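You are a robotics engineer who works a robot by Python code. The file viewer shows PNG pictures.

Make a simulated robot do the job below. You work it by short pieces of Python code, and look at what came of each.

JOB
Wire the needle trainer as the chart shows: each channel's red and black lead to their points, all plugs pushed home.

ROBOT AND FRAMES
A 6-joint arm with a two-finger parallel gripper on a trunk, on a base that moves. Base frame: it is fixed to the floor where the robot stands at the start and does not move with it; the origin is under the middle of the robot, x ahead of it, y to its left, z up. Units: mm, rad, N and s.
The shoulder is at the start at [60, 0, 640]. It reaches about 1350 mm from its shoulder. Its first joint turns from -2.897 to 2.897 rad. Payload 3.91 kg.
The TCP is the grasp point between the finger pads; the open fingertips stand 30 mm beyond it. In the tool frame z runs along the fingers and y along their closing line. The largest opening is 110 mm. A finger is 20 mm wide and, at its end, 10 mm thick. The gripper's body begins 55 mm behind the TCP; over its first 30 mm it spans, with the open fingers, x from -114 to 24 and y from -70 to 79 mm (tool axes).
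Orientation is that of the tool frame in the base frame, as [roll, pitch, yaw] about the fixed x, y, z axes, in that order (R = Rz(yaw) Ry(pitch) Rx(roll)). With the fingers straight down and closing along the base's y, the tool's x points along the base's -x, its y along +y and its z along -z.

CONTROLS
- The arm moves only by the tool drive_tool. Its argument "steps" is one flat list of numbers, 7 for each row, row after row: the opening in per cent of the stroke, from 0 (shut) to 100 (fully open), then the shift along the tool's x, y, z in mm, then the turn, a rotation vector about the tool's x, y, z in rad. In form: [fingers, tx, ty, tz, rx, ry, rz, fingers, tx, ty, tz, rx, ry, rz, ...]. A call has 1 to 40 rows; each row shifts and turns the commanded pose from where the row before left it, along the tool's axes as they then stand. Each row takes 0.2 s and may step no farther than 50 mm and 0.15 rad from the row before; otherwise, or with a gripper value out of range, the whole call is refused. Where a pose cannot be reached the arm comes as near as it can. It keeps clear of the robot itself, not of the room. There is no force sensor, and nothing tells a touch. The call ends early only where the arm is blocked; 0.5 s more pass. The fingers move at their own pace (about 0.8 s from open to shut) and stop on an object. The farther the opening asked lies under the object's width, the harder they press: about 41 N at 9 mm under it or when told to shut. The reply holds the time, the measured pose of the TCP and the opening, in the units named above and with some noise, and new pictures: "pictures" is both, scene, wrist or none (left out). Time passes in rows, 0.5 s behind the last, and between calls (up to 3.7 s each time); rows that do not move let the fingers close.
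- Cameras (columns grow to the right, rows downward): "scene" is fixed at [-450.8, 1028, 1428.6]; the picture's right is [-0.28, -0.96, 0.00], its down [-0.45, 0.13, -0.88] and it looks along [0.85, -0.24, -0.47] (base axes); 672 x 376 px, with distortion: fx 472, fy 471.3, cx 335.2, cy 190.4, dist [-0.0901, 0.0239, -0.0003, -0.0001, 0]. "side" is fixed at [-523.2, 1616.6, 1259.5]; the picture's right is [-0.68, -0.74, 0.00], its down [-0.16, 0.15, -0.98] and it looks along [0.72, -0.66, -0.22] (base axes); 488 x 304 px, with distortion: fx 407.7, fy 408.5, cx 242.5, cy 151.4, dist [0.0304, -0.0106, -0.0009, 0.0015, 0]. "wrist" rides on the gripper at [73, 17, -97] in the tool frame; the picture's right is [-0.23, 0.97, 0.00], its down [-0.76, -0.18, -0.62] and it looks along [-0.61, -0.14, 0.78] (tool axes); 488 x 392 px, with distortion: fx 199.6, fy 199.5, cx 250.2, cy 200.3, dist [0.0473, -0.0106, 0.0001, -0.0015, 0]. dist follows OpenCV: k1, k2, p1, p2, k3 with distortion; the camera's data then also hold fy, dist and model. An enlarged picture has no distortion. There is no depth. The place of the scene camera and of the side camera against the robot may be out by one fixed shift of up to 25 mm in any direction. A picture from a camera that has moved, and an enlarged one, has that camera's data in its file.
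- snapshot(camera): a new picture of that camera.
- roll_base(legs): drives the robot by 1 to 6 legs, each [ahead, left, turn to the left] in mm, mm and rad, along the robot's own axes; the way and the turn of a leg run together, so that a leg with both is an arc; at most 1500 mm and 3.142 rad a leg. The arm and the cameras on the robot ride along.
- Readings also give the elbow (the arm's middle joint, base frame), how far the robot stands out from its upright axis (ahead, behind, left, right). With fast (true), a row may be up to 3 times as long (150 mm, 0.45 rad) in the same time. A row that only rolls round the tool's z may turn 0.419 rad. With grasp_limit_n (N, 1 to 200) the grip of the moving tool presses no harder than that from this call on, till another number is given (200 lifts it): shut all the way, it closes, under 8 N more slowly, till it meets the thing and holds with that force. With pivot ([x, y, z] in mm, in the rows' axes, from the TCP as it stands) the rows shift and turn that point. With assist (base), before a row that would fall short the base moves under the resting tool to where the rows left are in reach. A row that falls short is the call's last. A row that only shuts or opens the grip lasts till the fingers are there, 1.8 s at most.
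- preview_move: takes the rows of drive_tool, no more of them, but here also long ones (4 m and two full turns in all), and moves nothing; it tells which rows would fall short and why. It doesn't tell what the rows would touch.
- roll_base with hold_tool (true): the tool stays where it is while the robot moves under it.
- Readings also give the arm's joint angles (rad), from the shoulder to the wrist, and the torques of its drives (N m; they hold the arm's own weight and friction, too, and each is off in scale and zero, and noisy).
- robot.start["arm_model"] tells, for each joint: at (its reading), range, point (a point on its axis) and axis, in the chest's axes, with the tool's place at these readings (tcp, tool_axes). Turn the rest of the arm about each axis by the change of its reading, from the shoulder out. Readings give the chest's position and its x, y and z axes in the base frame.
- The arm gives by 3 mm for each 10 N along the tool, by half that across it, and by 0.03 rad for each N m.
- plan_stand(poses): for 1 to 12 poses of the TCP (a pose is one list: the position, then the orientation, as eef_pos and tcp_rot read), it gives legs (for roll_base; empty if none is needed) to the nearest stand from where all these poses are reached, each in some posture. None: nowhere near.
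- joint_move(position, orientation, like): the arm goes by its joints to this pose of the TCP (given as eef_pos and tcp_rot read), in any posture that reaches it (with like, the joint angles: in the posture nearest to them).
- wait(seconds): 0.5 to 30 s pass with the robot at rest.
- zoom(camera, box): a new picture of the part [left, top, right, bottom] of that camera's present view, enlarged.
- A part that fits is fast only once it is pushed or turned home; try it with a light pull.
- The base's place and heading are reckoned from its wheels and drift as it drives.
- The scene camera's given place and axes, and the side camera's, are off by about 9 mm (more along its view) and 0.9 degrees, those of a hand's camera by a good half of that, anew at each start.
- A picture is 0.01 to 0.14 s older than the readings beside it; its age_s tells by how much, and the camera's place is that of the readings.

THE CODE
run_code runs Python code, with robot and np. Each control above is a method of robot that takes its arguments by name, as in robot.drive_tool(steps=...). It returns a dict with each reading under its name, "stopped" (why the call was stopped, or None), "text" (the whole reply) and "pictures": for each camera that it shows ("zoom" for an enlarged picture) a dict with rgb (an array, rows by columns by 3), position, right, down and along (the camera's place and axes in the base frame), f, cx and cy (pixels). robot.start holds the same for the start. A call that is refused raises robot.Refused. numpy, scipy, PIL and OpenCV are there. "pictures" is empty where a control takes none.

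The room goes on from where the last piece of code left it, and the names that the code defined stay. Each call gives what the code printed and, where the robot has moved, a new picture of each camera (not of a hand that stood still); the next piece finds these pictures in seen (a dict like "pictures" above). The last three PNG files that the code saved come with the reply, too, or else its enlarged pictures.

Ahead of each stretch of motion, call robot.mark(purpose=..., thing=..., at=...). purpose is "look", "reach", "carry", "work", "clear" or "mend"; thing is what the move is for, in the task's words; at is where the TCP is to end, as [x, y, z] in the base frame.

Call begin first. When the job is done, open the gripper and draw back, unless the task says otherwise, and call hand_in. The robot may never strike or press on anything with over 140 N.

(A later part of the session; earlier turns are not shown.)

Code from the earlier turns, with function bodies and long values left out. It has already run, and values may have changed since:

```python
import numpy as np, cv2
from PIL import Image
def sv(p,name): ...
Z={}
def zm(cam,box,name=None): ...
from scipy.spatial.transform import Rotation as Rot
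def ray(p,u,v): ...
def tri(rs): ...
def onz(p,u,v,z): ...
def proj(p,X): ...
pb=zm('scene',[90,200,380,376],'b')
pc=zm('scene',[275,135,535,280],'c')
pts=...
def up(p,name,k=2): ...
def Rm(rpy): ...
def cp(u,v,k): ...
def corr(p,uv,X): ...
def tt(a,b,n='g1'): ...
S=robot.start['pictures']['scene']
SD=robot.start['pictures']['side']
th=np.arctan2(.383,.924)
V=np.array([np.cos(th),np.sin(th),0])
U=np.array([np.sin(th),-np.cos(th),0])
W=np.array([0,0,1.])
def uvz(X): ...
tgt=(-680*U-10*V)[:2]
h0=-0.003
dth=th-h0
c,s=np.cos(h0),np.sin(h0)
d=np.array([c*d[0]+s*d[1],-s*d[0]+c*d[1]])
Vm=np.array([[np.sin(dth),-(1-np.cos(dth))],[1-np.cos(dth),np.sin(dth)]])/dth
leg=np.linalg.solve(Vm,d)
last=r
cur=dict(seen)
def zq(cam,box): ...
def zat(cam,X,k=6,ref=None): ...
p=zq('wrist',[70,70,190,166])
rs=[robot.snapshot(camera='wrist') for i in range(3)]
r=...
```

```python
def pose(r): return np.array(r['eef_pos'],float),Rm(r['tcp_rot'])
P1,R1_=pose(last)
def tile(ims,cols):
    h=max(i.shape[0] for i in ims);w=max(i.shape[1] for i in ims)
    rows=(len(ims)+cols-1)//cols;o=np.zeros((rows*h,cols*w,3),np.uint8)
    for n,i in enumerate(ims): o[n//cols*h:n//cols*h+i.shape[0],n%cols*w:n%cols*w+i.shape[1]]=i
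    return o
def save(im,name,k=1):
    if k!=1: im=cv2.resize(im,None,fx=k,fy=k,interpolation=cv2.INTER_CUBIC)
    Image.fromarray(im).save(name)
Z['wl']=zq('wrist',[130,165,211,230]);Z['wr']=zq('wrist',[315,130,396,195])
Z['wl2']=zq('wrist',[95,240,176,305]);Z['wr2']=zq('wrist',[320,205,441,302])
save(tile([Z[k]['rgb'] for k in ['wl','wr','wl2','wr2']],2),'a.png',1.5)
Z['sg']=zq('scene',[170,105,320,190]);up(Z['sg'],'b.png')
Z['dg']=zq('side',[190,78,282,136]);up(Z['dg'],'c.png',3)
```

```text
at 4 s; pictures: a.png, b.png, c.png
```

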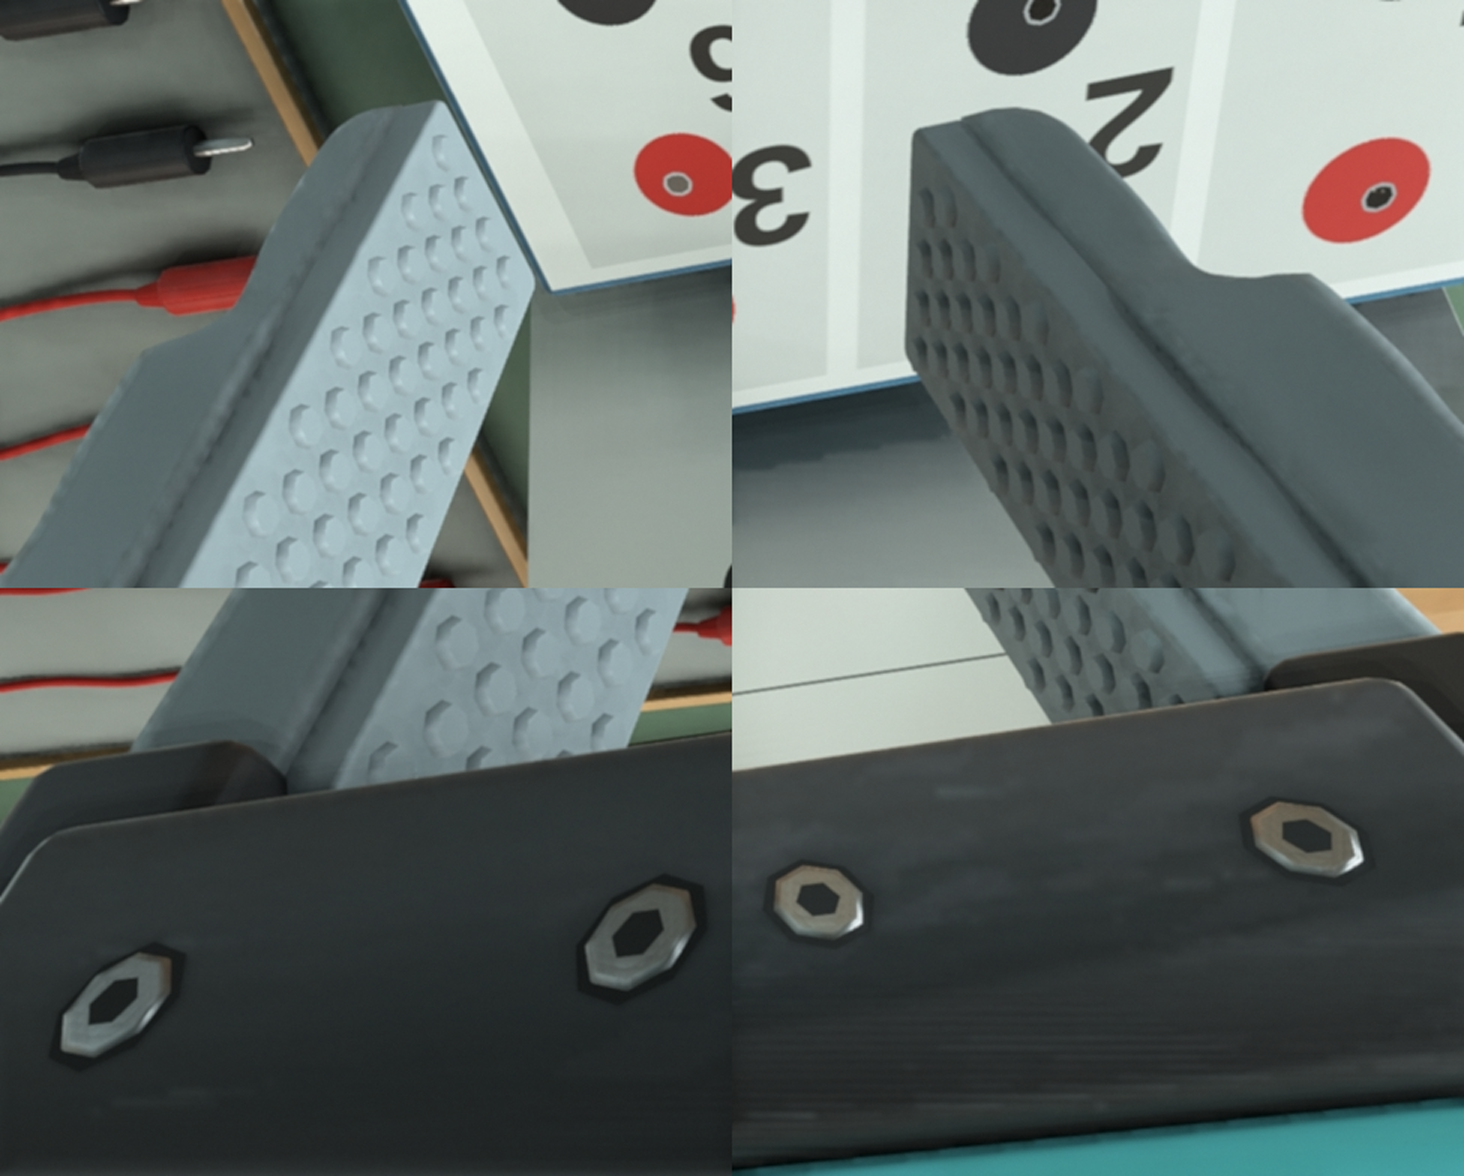

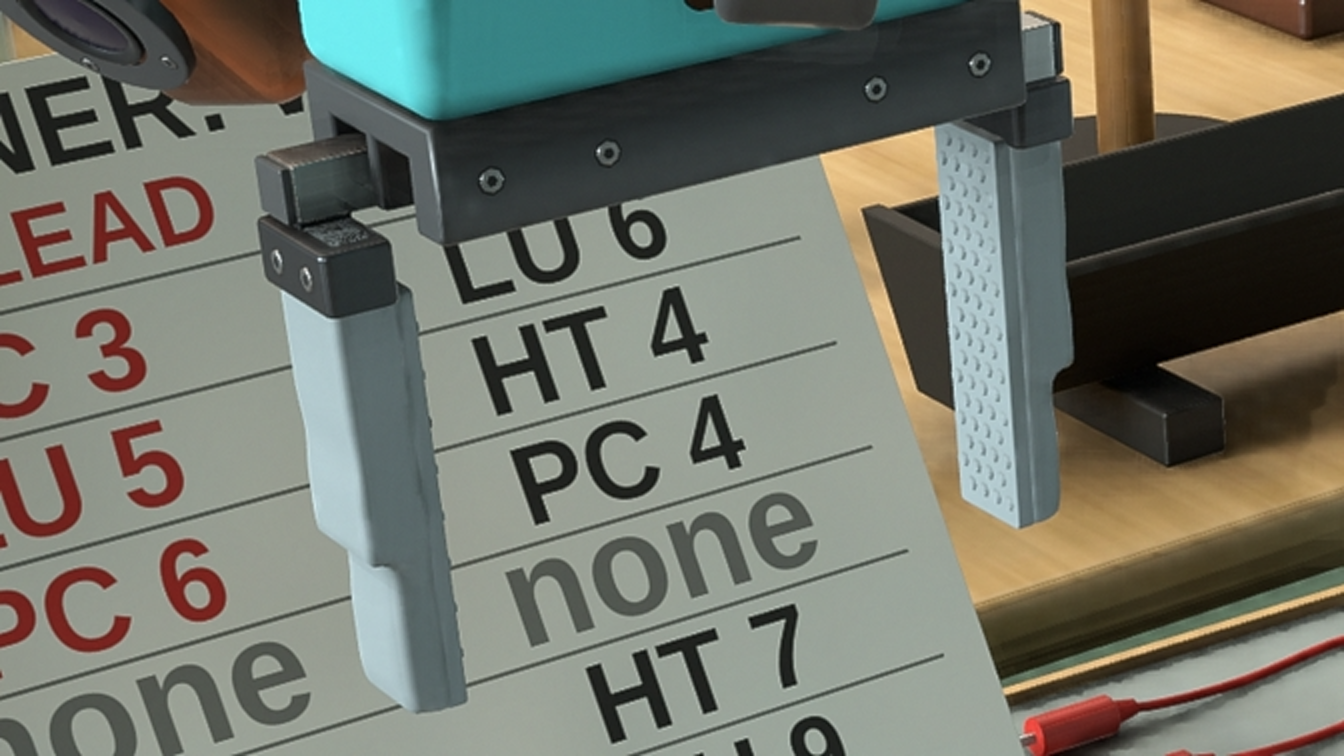

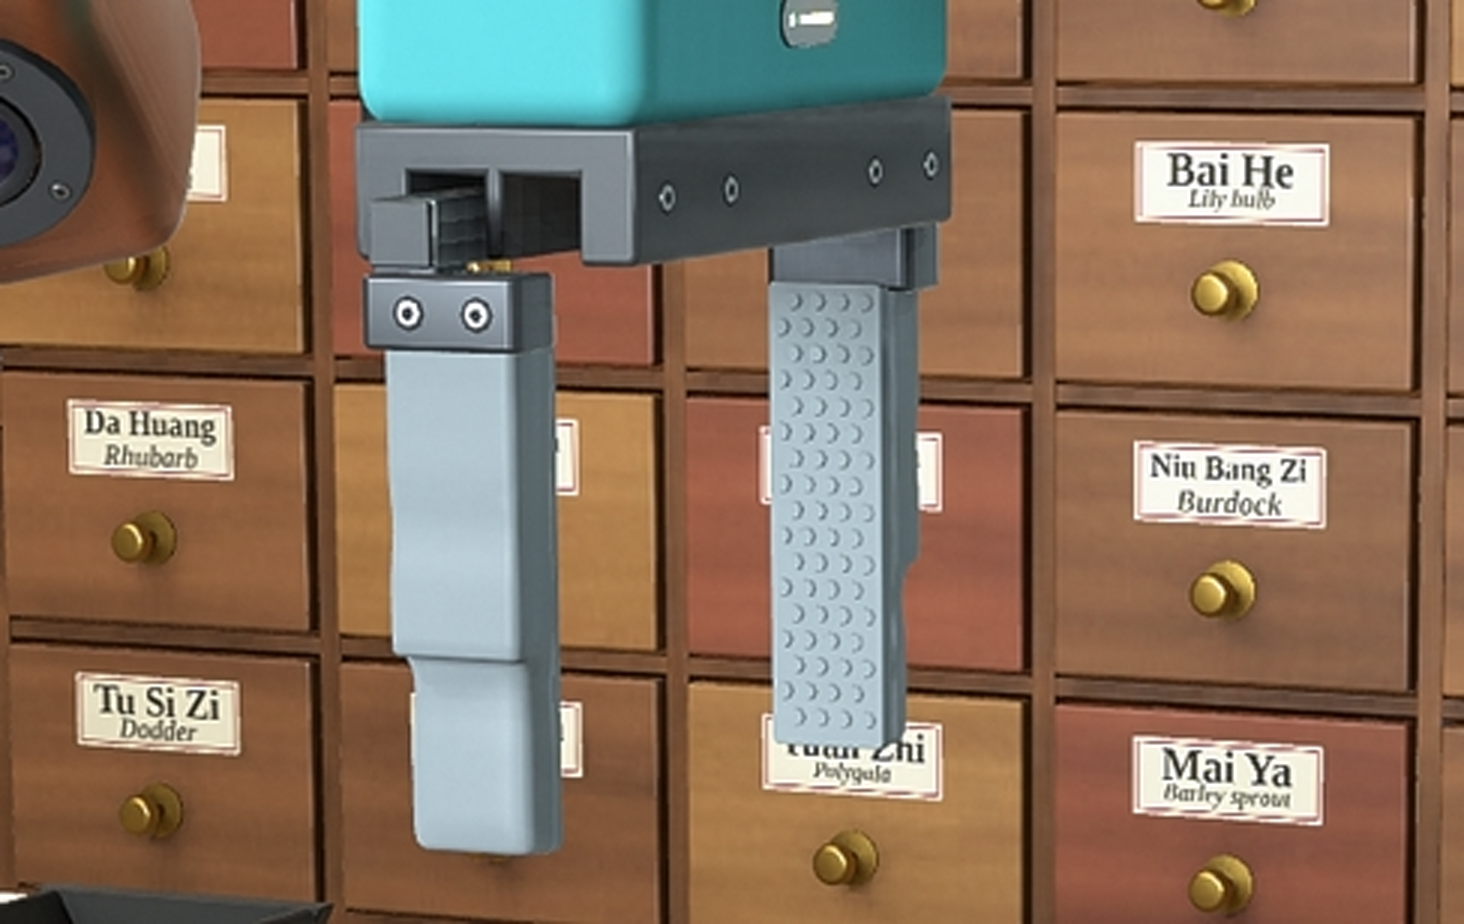

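```python
from scipy.optimize import least_squares
def XYZ(u,v,z): return u*U+v*V+z*W
def nrm(p,u,v):
    o,d=ray(p,u,v); c=np.array([d@np.array(p['right']),d@np.array(p['down']),d@np.array(p['along'])]); return c[:2]/c[2]
def nz(p,u,v): return np.array([(u-p['cx'])/p['f'],(v-p['cy'])/p['f']])
def camR(p):
    M=np.array([p['right'],p['down'],p['along']],float).T; a,_,b=np.linalg.svd(M); return a@b
def withpose(p,pos,R):
    q=dict(p);q['position']=np.array(pos);q['right'],q['down'],q['along']=R[:,0],R[:,1],R[:,2];return q
px={'LU5':(169,251),'LU6':(269,208),'LU7':(359,167),'LU9':(433,134),'LU10':(503,103),'PC3':(193,289),'PC4':(315,232),'PC6':(399,192),'PC7':(471,158),'PC8':(536,127),'HT3':(220,331),'HT4':(364,259),'HT5':(438,222),'HT7':(505,188),'HT8':(571,154),
'R1':(107,172),'R2':(185,142),'R3':(256,115),'R4':(322,89),'R5':(383,66),'R6':(438,45),'B1':(127,202),'B2':(207,169),'B3':(280,140),'B4':(347,113),'B5':(408,88),'B6':(465,64)}
SK={k:onz(pb,*a,916 if k[0] in 'RB' else 903) for k,a in px.items()}
def pnp(p,obs):
    R=camR(p);o=np.array(p['position'])
    def f(x):
        Rr=R@Rot.from_rotvec(x[3:]).as_matrix();res=[]
        for k,n in obs.items():
            c=Rr.T@(SK[k]-o-x[:3]);res+=list((c[:2]/c[2]-n)*300)
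        return np.r_[res,x[:3]/30,x[3:]/.03]
    x=least_squares(f,np.zeros(6),x_scale=[1,1,1,.001,.001,.001]).x
    return o+x[:3],R@Rot.from_rotvec(x[3:]).as_matrix()
wp={'HT8':(151,47),'HT7':(202,34),'HT5':(252,18),'PC3':(399,29),'PC8':(169,92),'LU5':(390,77),'LU10':(184,126),'B1':(393,121),'R1':(387,150),'B6':(197,162),'R6':(206,184)}
CP={'scene':(np.array(cur['scene']['position']),camR(cur['scene'])),
    'wrist':pnp(cur['wrist'],{k:nrm(cur['wrist'],*a) for k,a in wp.items()}),
    'side':pnp(cur['side'],{k:nz(Z['s1'],*b) for k,(a,b) in pts.items() if k!='LU10' and k!='PC8'})}
def rect(p,X,half,res,e1=None,e2=None):
    e1=U if e1 is None else e1; e2=-V if e2 is None else e2
    n=int(round(half/res)); g=np.arange(-n,n+1)*res; a,b=np.meshgrid(g,g)
    Q=X+a[...,None]*e1+b[...,None]*e2-p['position']
    d=Q@p['along']; mx=(Q@p['right'])/d*p['f']+p['cx']; my=(Q@p['down'])/d*p['f']+p['cy']
    return cv2.remap(p['rgb'],mx.astype('f4'),my.astype('f4'),cv2.INTER_CUBIC),g
def ringk(r0,res=.1,s=.3):
    g=np.arange(-45,46)*res;a,b=np.meshgrid(g,g);r=np.hypot(a,b)
    k=np.exp(-(r-r0)**2/2/s**2);k2=np.exp(-(r-r0)**2/2/(2.5*s)**2);return (k/k.sum()-k2/k2.sum()).astype('f4')
def zcam(cam,X,cp_,k=6):
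    ref={cam:withpose(cur[cam],*cp_)}; return withpose(zat(cam,X,k,ref),*cp_)
def findring(p,X,search=4,r0=2.75):
    im,g=rect(p,X,search+5,.1); gr=im[...,1:].astype('f4').mean(2)
    s=cv2.filter2D(gr,-1,ringk(r0)); m=np.abs(g)<=search; s2=s[np.ix_(m,m)]; i,j=np.unravel_index(s2.argmax(),s2.shape); gg=g[m]
    Y=X+gg[j]*U-gg[i]*V; c=np.array([(Y-p['position'])@p[a] for a in ('right','down','along')])
    im=im.copy(); cv2.circle(im,(int(round((gg[j]-g[0])/.1)),int(round((gg[i]-g[0])/.1))),2,(0,255,0),-1)
    return c[:2]/c[2],float(s2.max()),cv2.resize(im,(90,90),interpolation=cv2.INTER_AREA),Y
OBS={};ims=[]
for cam in ['scene','side','wrist']:
    OBS[cam]={}
    for k,X in SK.items():
        n,sc,im,Y=findring(zcam(cam,X,CP[cam]),X,search=5); OBS[cam][k]=(n,sc); im=im.copy(); cv2.putText(im,f'{k} {sc:.0f}',(1,10),0,.35,(0,0,255)); ims.append(im)
save(tile(ims,14),'a.png')
```

```text
at 4 s; pictures: a.png
```

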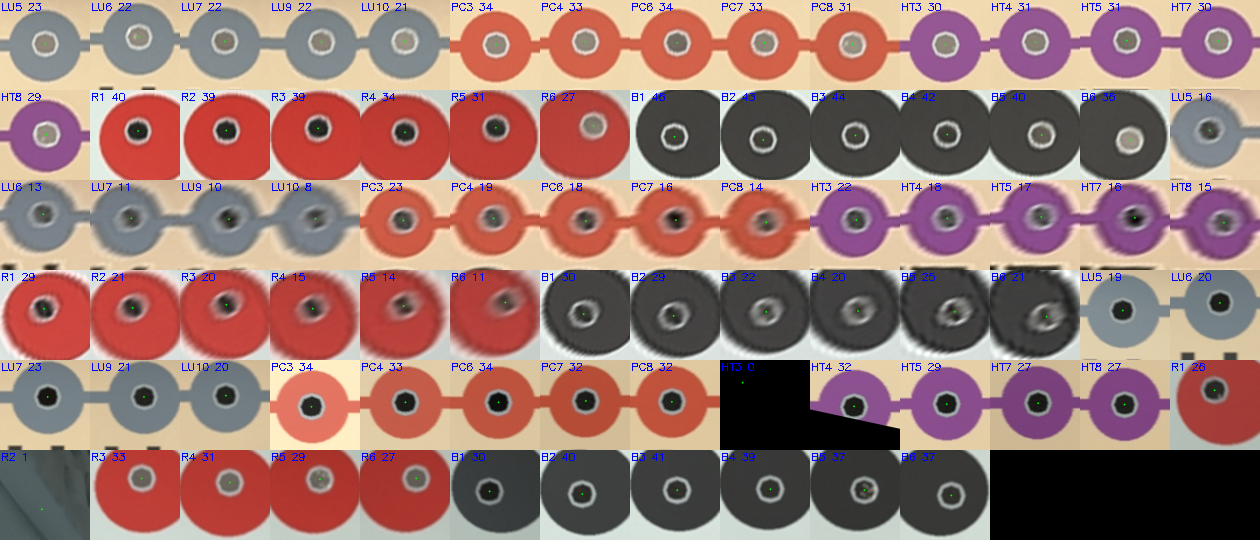

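```python
names=list(SK)
# nominal wrist mount
Rw0=R1_.T@camR(cur['wrist']); pw0=R1_.T@(np.array(cur['wrist']['position'])-P1); print(pw0,Rw0)
def tl(n,u,v,ox=0,oy=0,k=1.5): return nz(Z[n],*cp(u-ox,v-oy,k))
GF=[] # (cam,view,feature,normalised obs,sigma in rad, width)
for f_,n in {'Lp':tl('wl',442,99),'Lm':tl('wl',537,284),'Rp':tl('wr',913,129,732),'Rm':tl('wr',904,351,732),'s4':tl('wl2',114,1002,0,588),'s3':tl('wl2',639,933,0,588),'s2':tl('wr2',818,899,732,588),'s1':tl('wr2',1306,836,732,588)}.items(): GF.append(('wrist',0,f_,n,.0015,110.2))
for f_,a in {'s1':(490,180),'s2':(608,153),'s3':(876,89),'s4':(980,64),'f1':(277,260),'f2':(306,277),'Lm':(961,496),'Lp':(1020,528),'Rp':(467,700)}.items(): GF.append(('scene',0,f_,tl('sg',*a,k=2),.0004,110.2))
for f_,a in {'s1':(667,197),'s2':(731,189),'s3':(876,171),'s4':(931,164),'f1':(407,314),'f2':(476,315),'Lm':(774,742),'Lp':(886,746),'Rp':(564,848)}.items(): GF.append(('side',0,f_,tl('dg',*a,k=3),.0003,110.2))
VIEWS=[(P1,R1_)]
SO=[(cam,0,k,n,{'scene':.0001,'side':.0002,'wrist':.0004}[cam]) for cam in OBS for k,(n,sc) in OBS[cam].items() if sc>7 and not(cam=='wrist' and k=='HT4')]
C0={c:(np.array(cur[c]['position'],float),camR(cur[c])) for c in ['scene','side']};C0['wrist']=(pw0,Rw0)
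SK0={k:uvz(X) for k,X in SK.items()}
def rv(x): return Rot.from_rotvec(x).as_matrix()
def unpack(x):
    C={c:(C0[c][0]+x[6*i:6*i+3],C0[c][1]@rv(x[6*i+3:6*i+6]*1e-3)) for i,c in enumerate(['scene','side','wrist'])}
    g=x[18:27]; zz=x[27:31]; sk={}
    for i,k in enumerate(names):
        u,v=SK0[k][:2]+x[31+2*i:33+2*i]; sk[k]=XYZ(u,v,(916+zz[0] if k[0] in 'RB' else 903+zz[1])+zz[2]*1e-3*(u+850)+zz[3]*1e-3*(v-590))
    o=31+2*len(names); vw=[(P+x[o+6*i:o+6*i+3],R@rv(x[o+6*i+3:o+6*i+6]*1e-3)) for i,(P,R) in enumerate(VIEWS)]
    return C,g,sk,vw
def feat(f,g,w):
    h=w/2+g[7]
    if f[0] in 'LR': return np.array([(10+g[8])*(1 if f[1]=='p' else -1),h*(1 if f[0]=='R' else -1),30])
    if f[0]=='s': return np.array([23+g[0],{'1':45+g[1],'2':25+g[2],'3':-25-g[2],'4':-45-g[1]}[f[1]],-64.5+g[3]])
    return np.array([(5+g[4])*(1 if f=='f2' else -1),w/2+16+g[5],-49+g[6]])
def campose(C,cam,vw): 
    if cam!='wrist': return C[cam]
    return vw[0]+vw[1]@C['wrist'][0],vw[1]@C['wrist'][1]
def resid(x,parts=False):
    C,g,sk,vw=unpack(x);a=[];b=[]
    for cam,i,k,n,s in SO:
        o,R=campose(C,cam,vw[i]);c=R.T@(sk[k]-o);a.append((c[:2]/c[2]-n)/s)
    for cam,i,f,n,s,w in GF:
        o,R=campose(C,cam,vw[i]);c=R.T@(vw[i][0]+vw[i][1]@feat(f,g,w)-o);b.append((c[:2]/c[2]-n)/s)
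    if parts: return np.array(a),np.array(b)
    o=31+2*len(names)
    pr=np.r_[x[0:3]/30,x[3:6]/30,x[6:9]/30,x[9:12]/30,x[12:15]/5,x[15:18]/10,g[:7]/5,g[7]/.3,g[8]/.3,x[29:31]/3,(x[o:].reshape(-1,6)/[.5,.5,.5,2,2,2]).ravel()]
    return np.r_[np.ravel(a),np.ravel(b),pr]
def BA(x0=None,show=True):
    global CAL,SK,GP,xs,VW
    n=31+2*len(names)+6*len(VIEWS); x=np.zeros(n)
    if x0 is not None: x[:len(x0)]=x0
    s=least_squares(resid,x,loss='soft_l1',f_scale=2); xs=s.x; CAL,GP,SK,VW=unpack(xs)
    sd=np.sqrt(np.diag(np.linalg.inv(s.jac.T@s.jac)))
    a,b=resid(xs,True); print('rms',np.sqrt((a**2).mean()),np.sqrt((b**2).mean()))
    if show:
        for i,c in enumerate(['scene','side','wrist']): print(c,xs[6*i:6*i+6],sd[6*i:6*i+6])
        print('g',GP,'z',xs[27:31],sd[27:31]); print('views',xs[31+2*len(names):].reshape(-1,6))
    return a,b
a,b=BA()
for k in names: print(k,uvz(SK[k]))
print(b.T)
```

```text
[ 73.6   17.04 -96.67] [[-0.23 -0.76 -0.61]
 [ 0.97 -0.18 -0.14]
 [-0.   -0.62  0.78]]
rms 0.2803881397657042 0.4817091894987057
scene [  4.69 -22.39 -25.47  16.24   5.76  15.41] [3.9  1.86 2.45 2.35 2.38 2.22]
side [ 11.91 -25.47 -15.84  13.87  -1.16   6.69] [4.56 4.07 2.22 2.01 2.42 2.49]
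wrist [ 0.53 -3.99 -0.57  1.64  3.07 -6.72] [0.54 0.16 0.74 2.83 1.26 1.16]
g [ 0.35  0.48 -0.04  1.5   0.48 -0.55  1.16  0.13 -0.29] z [-3.78 -4.63  0.03  1.56] [1.21 1.28 1.79 2.58]
views [[-0.    0.01  0.01 -0.11  0.93  0.05]]
LU5 [-973.48  585.68  898.36]
LU6 [-894.4   584.56  898.36]
LU7 [-815.12  583.62  898.36]
LU9 [-740.9   582.67  898.36]
LU10 [-666.71  581.69  898.37]
PC3 [-974.18  536.14  898.28]
PC4 [-880.17  534.94  898.29]
PC6 [-805.91  534.02  898.29]
PC7 [-736.54  533.15  898.29]
PC8 [-667.36  532.15  898.29]
HT3 [-974.84  486.65  898.21]
HT4 [-865.99  485.18  898.21]
HT5 [-801.64  484.38  898.21]
HT7 [-737.31  483.59  898.21]
HT8 [-667.93  482.67  898.21]
R1 [-982.03  692.74  912.38]
R2 [-918.7   691.96  912.38]
R3 [-855.37  691.08  912.38]
R4 [-791.98  690.22  912.38]
R5 [-728.57  689.44  912.38]
R6 [-665.23  688.65  912.38]
B1 [-982.62  643.22  912.3 ]
B2 [-919.29  642.36  912.3 ]
B3 [-855.95  641.61  912.3 ]
B4 [-792.62  640.67  912.3 ]
B5 [-729.23  639.93  912.3 ]
B6 [-665.91  639.11  912.3 ]
[[-0.7  -0.52 -0.21  0.17  0.03 -0.07 -0.04  0.2   0.52 -0.21 -0.21 -0.21 -0.12  0.2   0.08 -0.83  0.59  0.35  0.05 -0.18  0.2   0.27 -0.09 -0.24 -1.64 -0.52]
 [-0.48 -0.72 -0.66  1.45 -0.07  0.27  0.16 -0.05  0.33 -0.18 -0.12  0.    0.21  0.84 -0.03 -0.12  0.48  0.34  0.35  0.27  0.27 -0.73 -0.32 -0.51  0.61 -0.4 ]]
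at 4 s; pictures: none, as the robot has not moved
```

```python
TP=VW[0]
def cpose(cam): return campose(CAL,cam,TP)
def zc(cam,X,k=6): return zcam(cam,X,cpose(cam),k)
X=XYZ(-540,520,868)
Z['pw']=zc('wrist',X);Z['ps']=zc('scene',X)
up(Z['pw'],'a.png');up(Z['ps'],'b.png')
```

```text
at 4 s; pictures: a.png, b.png
```

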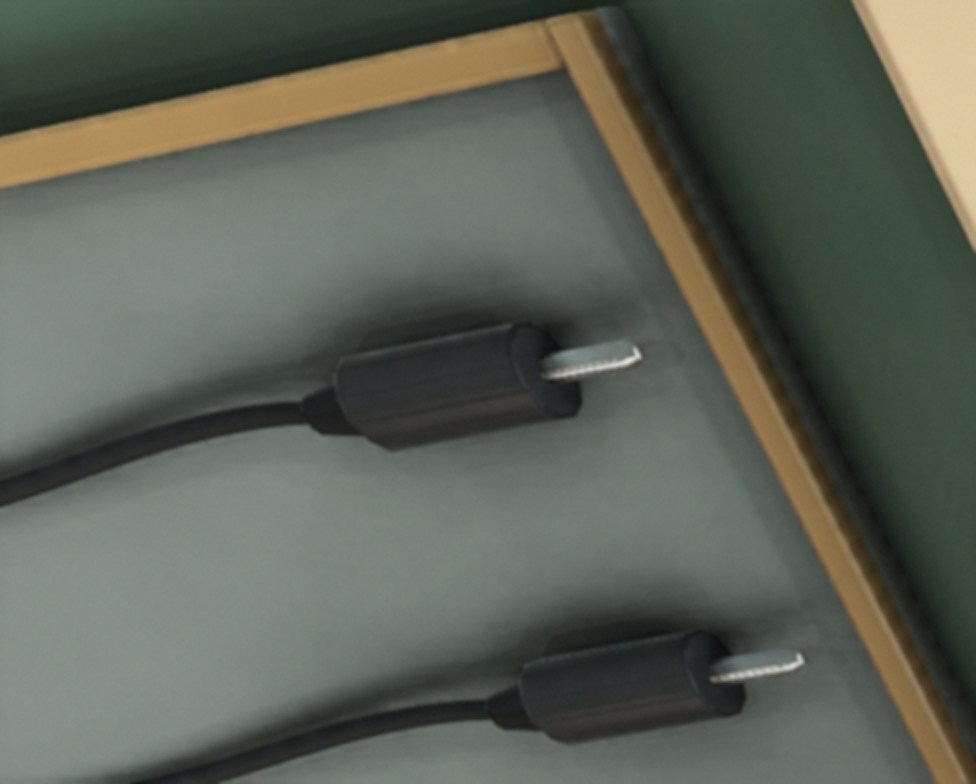

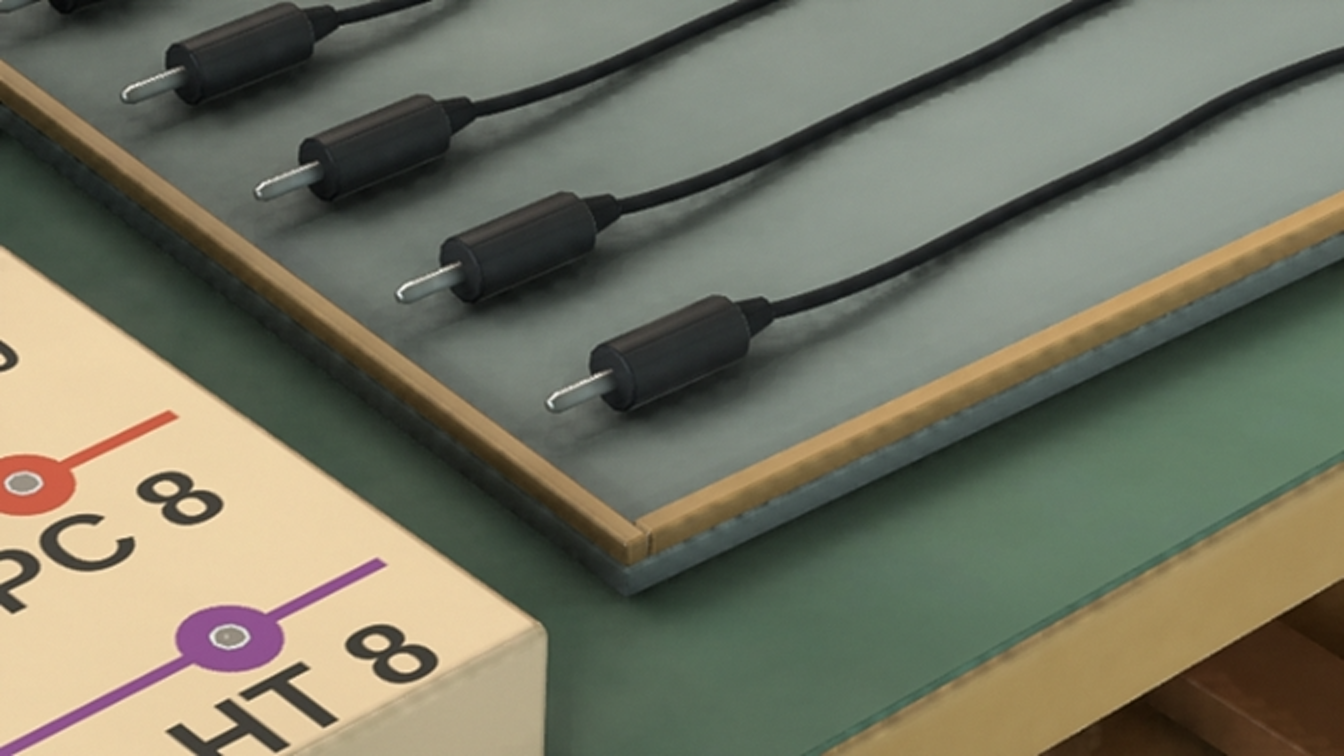

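```python
def t2(n1,a,k1,n2,b,k2):
    X,e=tri([ray(Z[n1],*cp(*a,k1)),ray(Z[n2],*cp(*b,k2))]);return uvz(X),round(e[0],2)
for k,(a,b) in {'tip':((642,353),(546,405)),'root':((545,369),(613,379)),'relief end':((302,413),(771,309)),'tip2':((805,659),(396,296)),'root2':((713,674),(462,272)),'rel2':((489,711),(619,206)),
 'rim top outer':((583,13),(628,543)),'rim bottom':((603,11),(628,567)),'base bottom':((624,8),(628,597)),'rim inner top':((565,70),(637,522))}.items(): print(k,*t2('pw',a,2,'ps',b,2))
im,g=rect(Z['pw'],XYZ(-538,516,871),40,.1); im2,g=rect(Z['ps'],XYZ(-538,516,871),40,.1); save(np.hstack([im,im2]),'a.png')
```

```text
tip [-568.06  520.35  874.41] 0.03
root [-554.06  519.17  873.92] 0.02
relief end [-519.68  516.55  874.4 ] 0.29
tip2 [-565.53  559.95  874.41] 0.01
root2 [-551.21  558.99  873.68] 0.1
rel2 [-516.96  556.27  874.03] 0.08
rim top outer [-583.6   485.56  873.2 ] 0.5
rim bottom [-583.22  485.73  868.29] 0.49
base bottom [-582.62  485.86  862.24] 0.29
rim inner top [-576.8   490.26  871.59] 0.31
at 4 s; pictures: a.png
```

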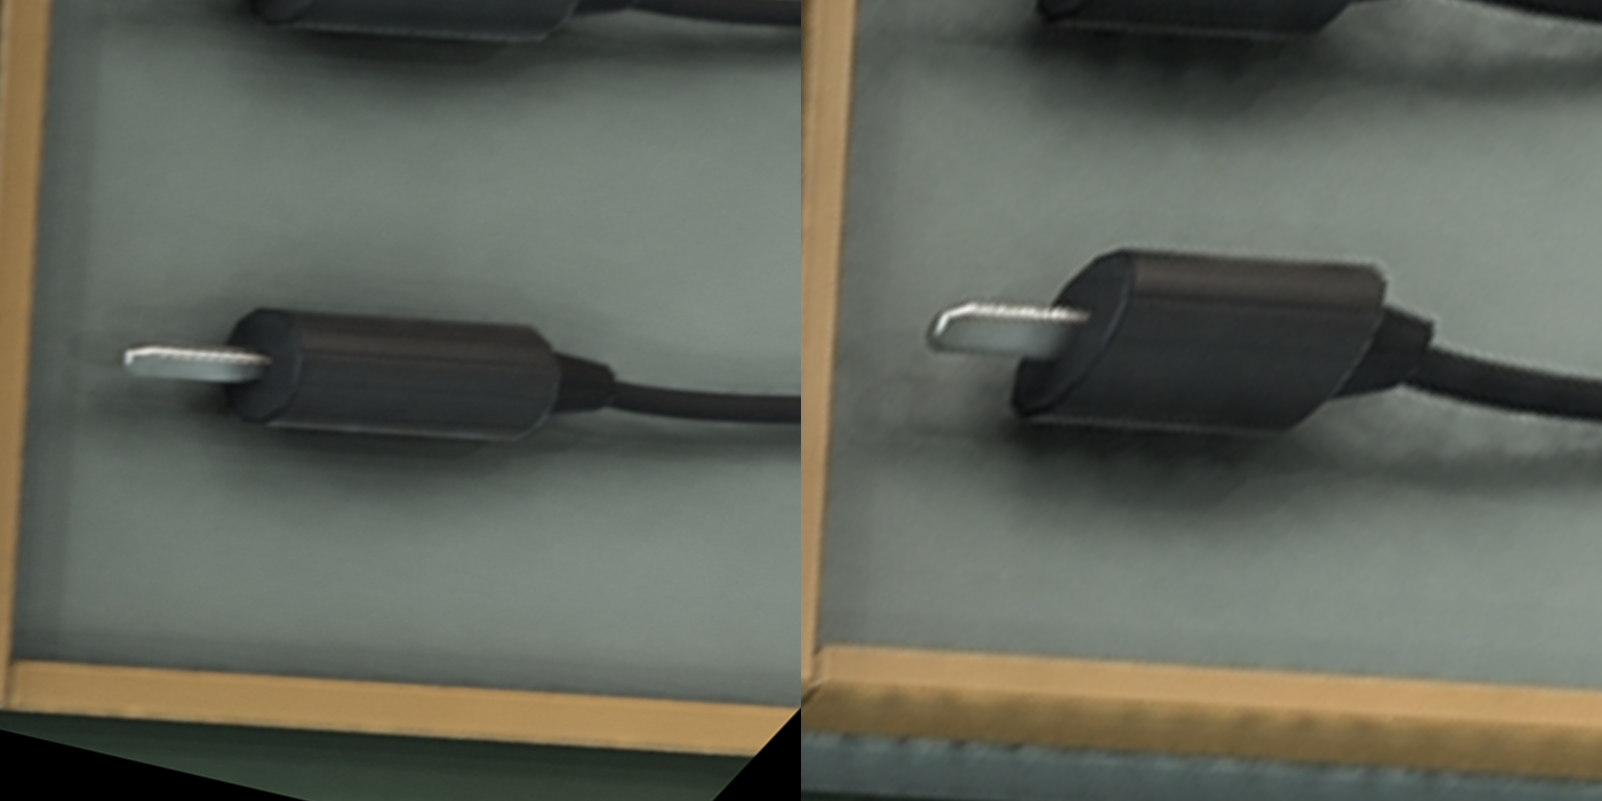

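```python
Xb=TP[0]+TP[1]@np.array([-60,40,-85.])
Z['bs']=zc('scene',Xb,4.5);Z['bd']=zc('side',Xb,6)
def drawpts(p,im,Xs,k,col=(0,255,0),lab=None):
    for n,(u,v) in enumerate(proj(p,Xs)):
        c=(int(round((u+.5)*k-.5)),int(round((v+.5)*k-.5))); cv2.circle(im,c,2,col,-1)
        if lab: cv2.putText(im,str(lab[n]),c,0,.5,col)
for n,k in (('bs',2),('bd',3)):
    im=cv2.resize(Z[n]['rgb'],None,fx=k,fy=k,interpolation=cv2.INTER_CUBIC); save(im,n+'.png')
```

```text
at 4 s; pictures: bs.png, bd.png
```

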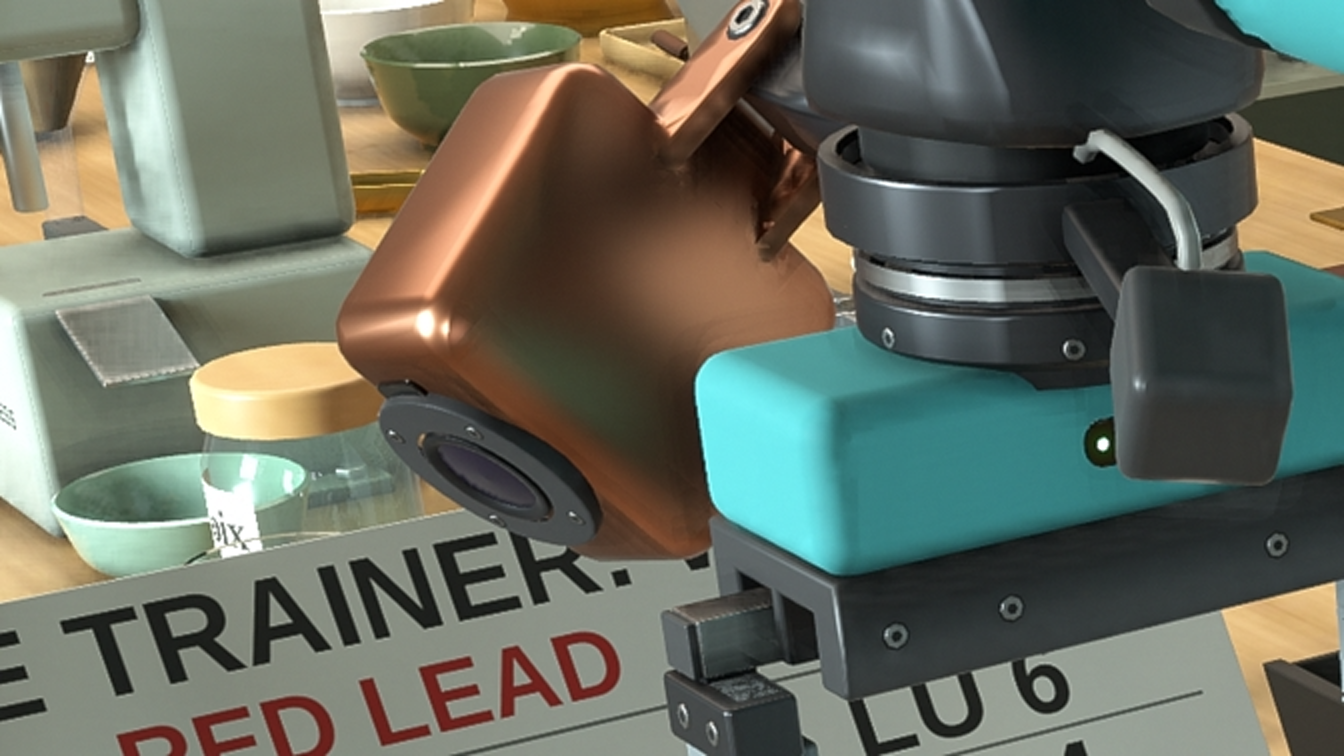

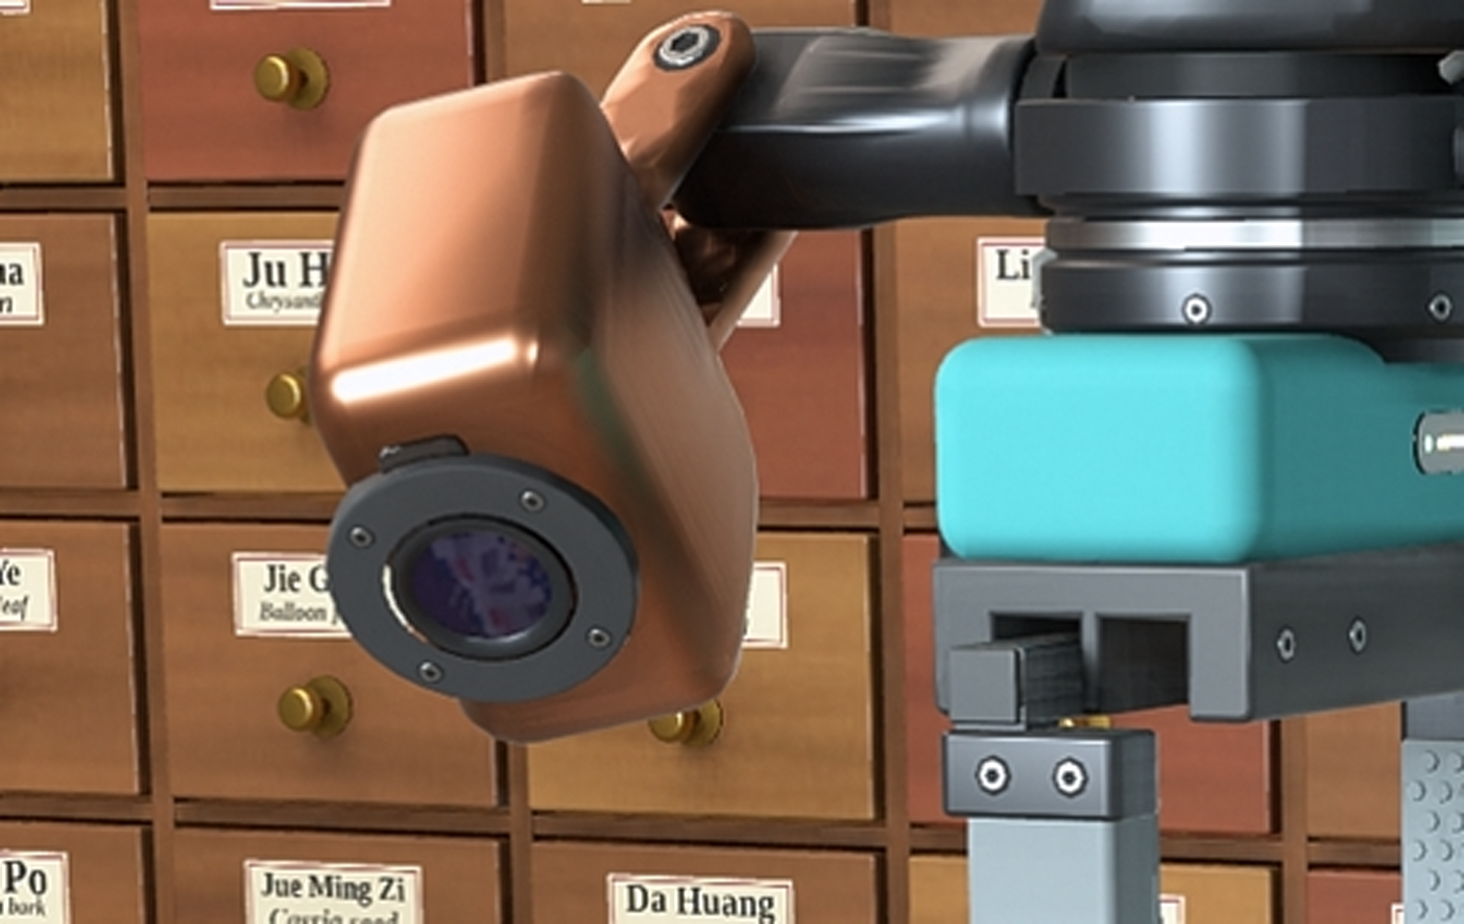

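```python
def ttool(a,b):
    X,e=tri([ray(Z['bs'],*cp(*a,2)),ray(Z['bd'],*cp(*b,3))]);return TP[1].T@(X-TP[0])
L=[ttool(a,b) for a,b in [((396,436),(360,537)),((474,432),(532,499)),((576,517),(598,636)),((498,520),(430,671))]]
print(np.array(L))
sil={'bs':(2,[(338,335),(345,303),(420,178),(490,83),(570,64),(600,75),(640,105),(820,275),(833,305),(690,555),(600,560),(570,550),(365,375)]),
     'bd':(3,[(310,385),(330,260),(360,135),(385,110),(550,72),(580,85),(610,130),(735,385),(756,480),(742,660),(722,700),(620,722),(525,742),(480,728),(460,700),(335,465)])}
rays=[]
for n,(k,ps) in sil.items():
    for q in ps:
        o,d=ray(Z[n],*cp(*q,k)); rays.append((TP[1].T@(o-TP[0]),TP[1].T@d))
def sdbox(Q,c,R,h,r):
    q=np.abs((Q-c)@R)-(h-r); return np.linalg.norm(np.maximum(q,0),axis=-1)+np.minimum(q.max(-1),0)-r
nrm_=np.cross(L[1]-L[0],L[3]-L[0]);nrm_/=np.linalg.norm(nrm_); e1=np.array([28.4,-8.5,-4.7]);e1-=nrm_*(e1@nrm_);e1/=np.linalg.norm(e1);Rb=np.array([e1,np.cross(nrm_,e1),nrm_]).T
def fb(x):
    out=[]
    for o,d in rays:
        t0=(x[:3]-o)@d; Q=o+(t0+np.arange(-60,60,.5))[:,None]*d; out.append(sdbox(Q,x[:3],Rb@rv(x[3:6]),x[6:9],x[9]).min())
    return np.r_[out,x[3:5]*20,(x[9]-6)/3]
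s=least_squares(fb,[-88,45,-92,0,0,0,16,35,30,6]);x=s.x;print(x,s.fun)
BR=(x[:3],Rb@rv(x[3:6]),x[6:9],x[9])
sg=np.array([[a,b,c] for a in(-1,1) for b in(-1,1) for c in(-1,1)])
cs=x[:3]+(sg*x[6:9])@BR[1].T; ci=x[:3]+(sg*(x[6:9]-x[9]))@BR[1].T; print(cs)
for t in (36,38,40,42):
    n=np.array([-np.sin(np.radians(t)),0,np.cos(np.radians(t))]); c0=np.array([-10,0,30])@n
    print(t,'sharp',c0-(cs@n).max(),'round',c0-(ci@n).max()-x[9],'lens',c0-(np.array(L)@n).max()-4)
```

```text
[[-92.15  79.26 -76.68]
 [-69.5   73.78 -81.34]
 [-69.89  58.56 -63.28]
 [-92.18  64.18 -58.7 ]]
[-87.47  43.19 -91.25   0.    -0.04  -0.07  18.7   33.53  30.33   7.93] [-0.34 -0.1  -0.18  0.04  0.36 -0.4   0.29  0.08 -0.44 -0.08 -0.31  0.68 -0.28 -0.18 -0.41 -0.44  0.9   0.41 -0.31 -0.81 -0.44  0.57  0.7   0.89 -0.48 -0.65
  0.2   0.52  0.43  0.   -0.9   0.64]
[[ -94.81   91.47  -94.25]
 [-115.74   47.91 -130.9 ]
 [ -94.29   48.15  -43.06]
 [-115.23    4.59  -79.72]
 [ -59.72   81.79 -102.79]
 [ -80.65   38.23 -139.45]
 [ -59.2    38.47  -51.61]
 [ -80.13   -5.09  -88.26]]
36 sharp 9.562604083621963 round 14.605101675459014 lens 19.45357484513568
38 sharp 5.67804521298001 round 10.584065950727677 lens 15.299399473851928
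40 sharp 1.7865685188818645 round 6.540468507495734 lens 11.121710757153899
42 sharp -2.107084833756762 round 2.479235846379301 lens 6.925598565219239
at 4 s; pictures: none, as the robot has not moved
```

```python
RB_,LB,LP,RP=6.0,28.0,13.0,1.65
def unit(a): a=np.asarray(a,float);return a/np.linalg.norm(a)
def pj(p,X):
    Q=np.atleast_2d(X)-p['position'];d=Q@p['along'];return np.stack([Q@p['right']/d*p['f']+p['cx'],Q@p['down']/d*p['f']+p['cy']],1)
def outline(p,F,d,r=None,L=None):
    # F: centre of the body's front face, d: pin direction; gives outline points and outward neighbours
    r=r or RB_;L=L or LB
    w=unit(F-p['position']);n=unit(np.cross(d,w));m=np.cross(n,d) # m: across the axis, away from camera
    X=[];Y=[]
    for s in (-1,1):
        for a in np.linspace(1.5,L-1.5,18): q=F-a*d+s*r*n;X.append(q);Y.append(q+s*n)
    sg=1 if d@w<0 else -1
    for ph in np.linspace(-1.25,1.25,15):
        e=np.sin(ph)*n+sg*np.cos(ph)*m; t=np.cos(ph)*n-sg*np.sin(ph)*m
        X.append(F+r*e);Y.append(F+r*e+e*.5+d*.5*np.cos(ph))
    for ph in np.linspace(-1.25,1.25,15):
        e=np.sin(ph)*n-sg*np.cos(ph)*m
        X.append(F-L*d+r*e);Y.append(F-L*d+r*e+e*.5-d*.5*np.cos(ph))
    return np.array(X),np.array(Y)
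def seg_occl(p,X,A,B,r):
    a,b=pj(p,[A,B]);q=pj(p,X);t=np.clip((q-a)@(b-a)/max((b-a)@(b-a),1e-9),0,1)
    return np.linalg.norm(q-a-t[:,None]*(b-a),axis=1)<r*p['f']/((A-p['position'])@p['along'])
def finger_occl(p,X,tp,w,mg=.7):
    P,R=tp;o=R.T@(p['position']-P);Q=(X-P)@R;D=o-Q;occ=np.zeros(len(X),bool)
    bx=[([-10,w/2,-55],[10,w/2+10,30]),([-10,-w/2-10,-55],[10,-w/2,30]),([-10,w/2,-55],[10,w/2+15,6]),([-10,-w/2-15,-55],[10,-w/2,6]),([-24,-60,-105],[24,60,-55])]
    for lo,hi in bx:
        lo=np.array(lo)-mg;hi=np.array(hi)+mg
        for sgn in (1,):
            t1=(lo-Q)/D;t2_=(hi-Q)/D;tn=np.minimum(t1,t2_).max(1);tf=np.maximum(t1,t2_).min(1);occ|=(tf>np.maximum(tn,0))
    return occ
def like(im,col):
    f=im.astype('f4')+4
    if col=='r': return np.clip((f[...,0]-f[...,1])/(f[...,0]+f[...,1]),0,.6)*2.5
    return -np.log(np.clip(f.max(2),45,255))
def fitplug(ps,F,d,col,prior,tp=None,w=None,rng=(4,2,1,.7),free=False):
    # prior(F,d)-> residual list
    maps=[cv2.GaussianBlur(like(p['rgb'],col),(0,0),.8) for p in ps]; r,L=RB_,LB
    for sr in rng:
        obs=[]
        for p,M in zip(ps,maps):
            X,Y=outline(p,F,d,r,L);a=pj(p,X);sc=p['f']/((F-p['position'])@p['along'])
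            tg=np.gradient(a,axis=0)
            for i0,i1 in ((0,18),(18,36),(36,51),(51,66)): tg[i0:i1]=np.gradient(a[i0:i1],axis=0)
            N=np.stack([tg[:,1],-tg[:,0]],1);N/=np.linalg.norm(N,axis=1)[:,None]+1e-9;N*=np.sign(((pj(p,Y)-a)*N).sum(1))[:,None]
            ok=np.ones(len(X),bool)
            ok[36:51]&=~seg_occl(p,X[36:51],F,F+LP*d,RP+.6); ok[51:]&=~seg_occl(p,X[51:],F-L*d,F-(L+9)*d,4.2)
            if tp is not None: ok&=~finger_occl(p,X,tp,w)
            ts=np.arange(-sr*sc,sr*sc+.1,.25);G=a[:,None]+ts[None,:,None]*N[:,None]
            def smp(G): return cv2.remap(M,G[...,0].astype('f4'),G[...,1].astype('f4'),cv2.INTER_LINEAR,borderMode=cv2.BORDER_REPLICATE)
            g=smp(G-N[:,None])-smp(G+N[:,None]);j=g.argmax(1);gm=g.max(1)
            ok&=(gm>.08)&(j>0)&(j<len(ts)-1)
            obs.append((p,G[np.arange(len(X)),j],N,ok,sc))
        e1=unit(np.cross(d,[.3,.5,.8]));e2=np.cross(d,e1)
        def un(x): return F+x[:3],unit(d+x[3]*e1*.05+x[4]*e2*.05),r+(x[5] if free else 0),L+(x[6] if free else 0)
        def f(x):
            F2,d2,r2,L2=un(x);out=[]
            for p,E,N,ok,sc in obs: out.append((((pj(p,outline(p,F2,d2,r2,L2)[0])-E)*N).sum(1)/sc/.25)[ok])
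            return np.r_[np.concatenate(out),prior(F2,d2),x[5:]*.01]
        s=least_squares(f,np.zeros(7),loss='soft_l1' if sr>1.5 else 'cauchy',f_scale=1);F,d,r,L=un(s.x)
    info=dict(n=[int(o[3].sum()) for o in obs],med=round(float(np.median(np.abs(s.fun)))*.25,2),r=r,L=L,obs=obs)
    return F,d,info
def view(p,F,d,k=None,half=32,size=420,extra=(),E=None):
    # crop round the plug with the model drawn on it
    c=pj(p,F-5*d)[0];sc=p['f']/((F-p['position'])@p['along']);k=size/(2*half*sc)
    A=np.array([[k,0,size/2-k*c[0]],[0,k,size/2-k*c[1]]]);im=cv2.warpAffine(p['rgb'],A,(size,size),flags=cv2.INTER_CUBIC)
    def dr(X,col,rad=1):
        for q in pj(p,X): cv2.circle(im,tuple(int(round(t*16)) for t in A@[*q,1]),rad*16,col,-1,cv2.LINE_AA,4)
    dr(outline(p,F,d)[0][::2],(0,255,0));dr(np.array([F+LP*d]),(0,255,255),2)
    for X,col in extra: dr(X,col)
    return im
def flat(z,sz=.15): return lambda F,d:[(F[2]-z)/sz,d[2]/.01]
near={'b5':(613,379)}
pcw=withpose(pc,*CAL['scene'])
roots={'b5':(257,304),'b4':(224,282),'b3':(193,260),'b2':(165,239),'b1':(140,219),'r5':(116,202),'r4':(92,185),'r3':(69,168),'r2':(48,153),'r1':(26,139)}
PL={};ims=[]
for k,q in roots.items():
    F=onz(pcw,*q,874.2);d=unit(-U+.07*V);ps=[zc('scene',F)]
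    if k in('b5','b4','b3','b2','b1'): ps.append(zc('wrist',F))
    F,d,inf=fitplug(ps,F,d,k[0],flat(874.2,2 if len(ps)>1 else .1),free=len(ps)>1);PL[k]=(F,d)
    print(k,uvz(F),uvz(d),inf['n'],inf['med'],round(inf['r'],2),round(inf['L'],2));ims.append(view(ps[0],F,d,size=280))
save(tile(ims,5),'a.png')
```

```text
b5 [-554.07  518.06  873.78] [-1.    0.06  0.  ] [45, 45] 0.08 6.87 23.84
b4 [-551.45  557.48  873.71] [-1.    0.07 -0.  ] [42, 50] 0.07 7.13 24.25
b3 [-549.2   596.71  873.71] [-1.    0.07  0.  ] [46, 45] 0.09 7.42 24.39
b2 [-546.68  636.25  873.48] [-1.    0.07  0.  ] [46, 48] 0.08 7.63 24.64
b1 [-544.16  675.65  873.44] [-1.    0.07 -0.  ] [42, 46] 0.09 7.8 24.17
r5 [-540.63  715.23  874.2 ] [-0.97 -0.18  0.16] [42] 0.11 6.0 28.0
r4 [-537.87  754.96  874.2 ] [-0.97 -0.19  0.16] [43] 0.06 6.0 28.0
r3 [-535.24  794.57  874.2 ] [-0.97 -0.2   0.16] [44] 0.1 6.0 28.0
r2 [-533.4  830.4  874.2] [-0.97 -0.21  0.16] [37] 0.07 6.0 28.0
r1 [-530.48  874.09  874.2 ] [-0.97 -0.21  0.14] [38] 0.06 6.0 28.0
at 4 s; pictures: a.png
```

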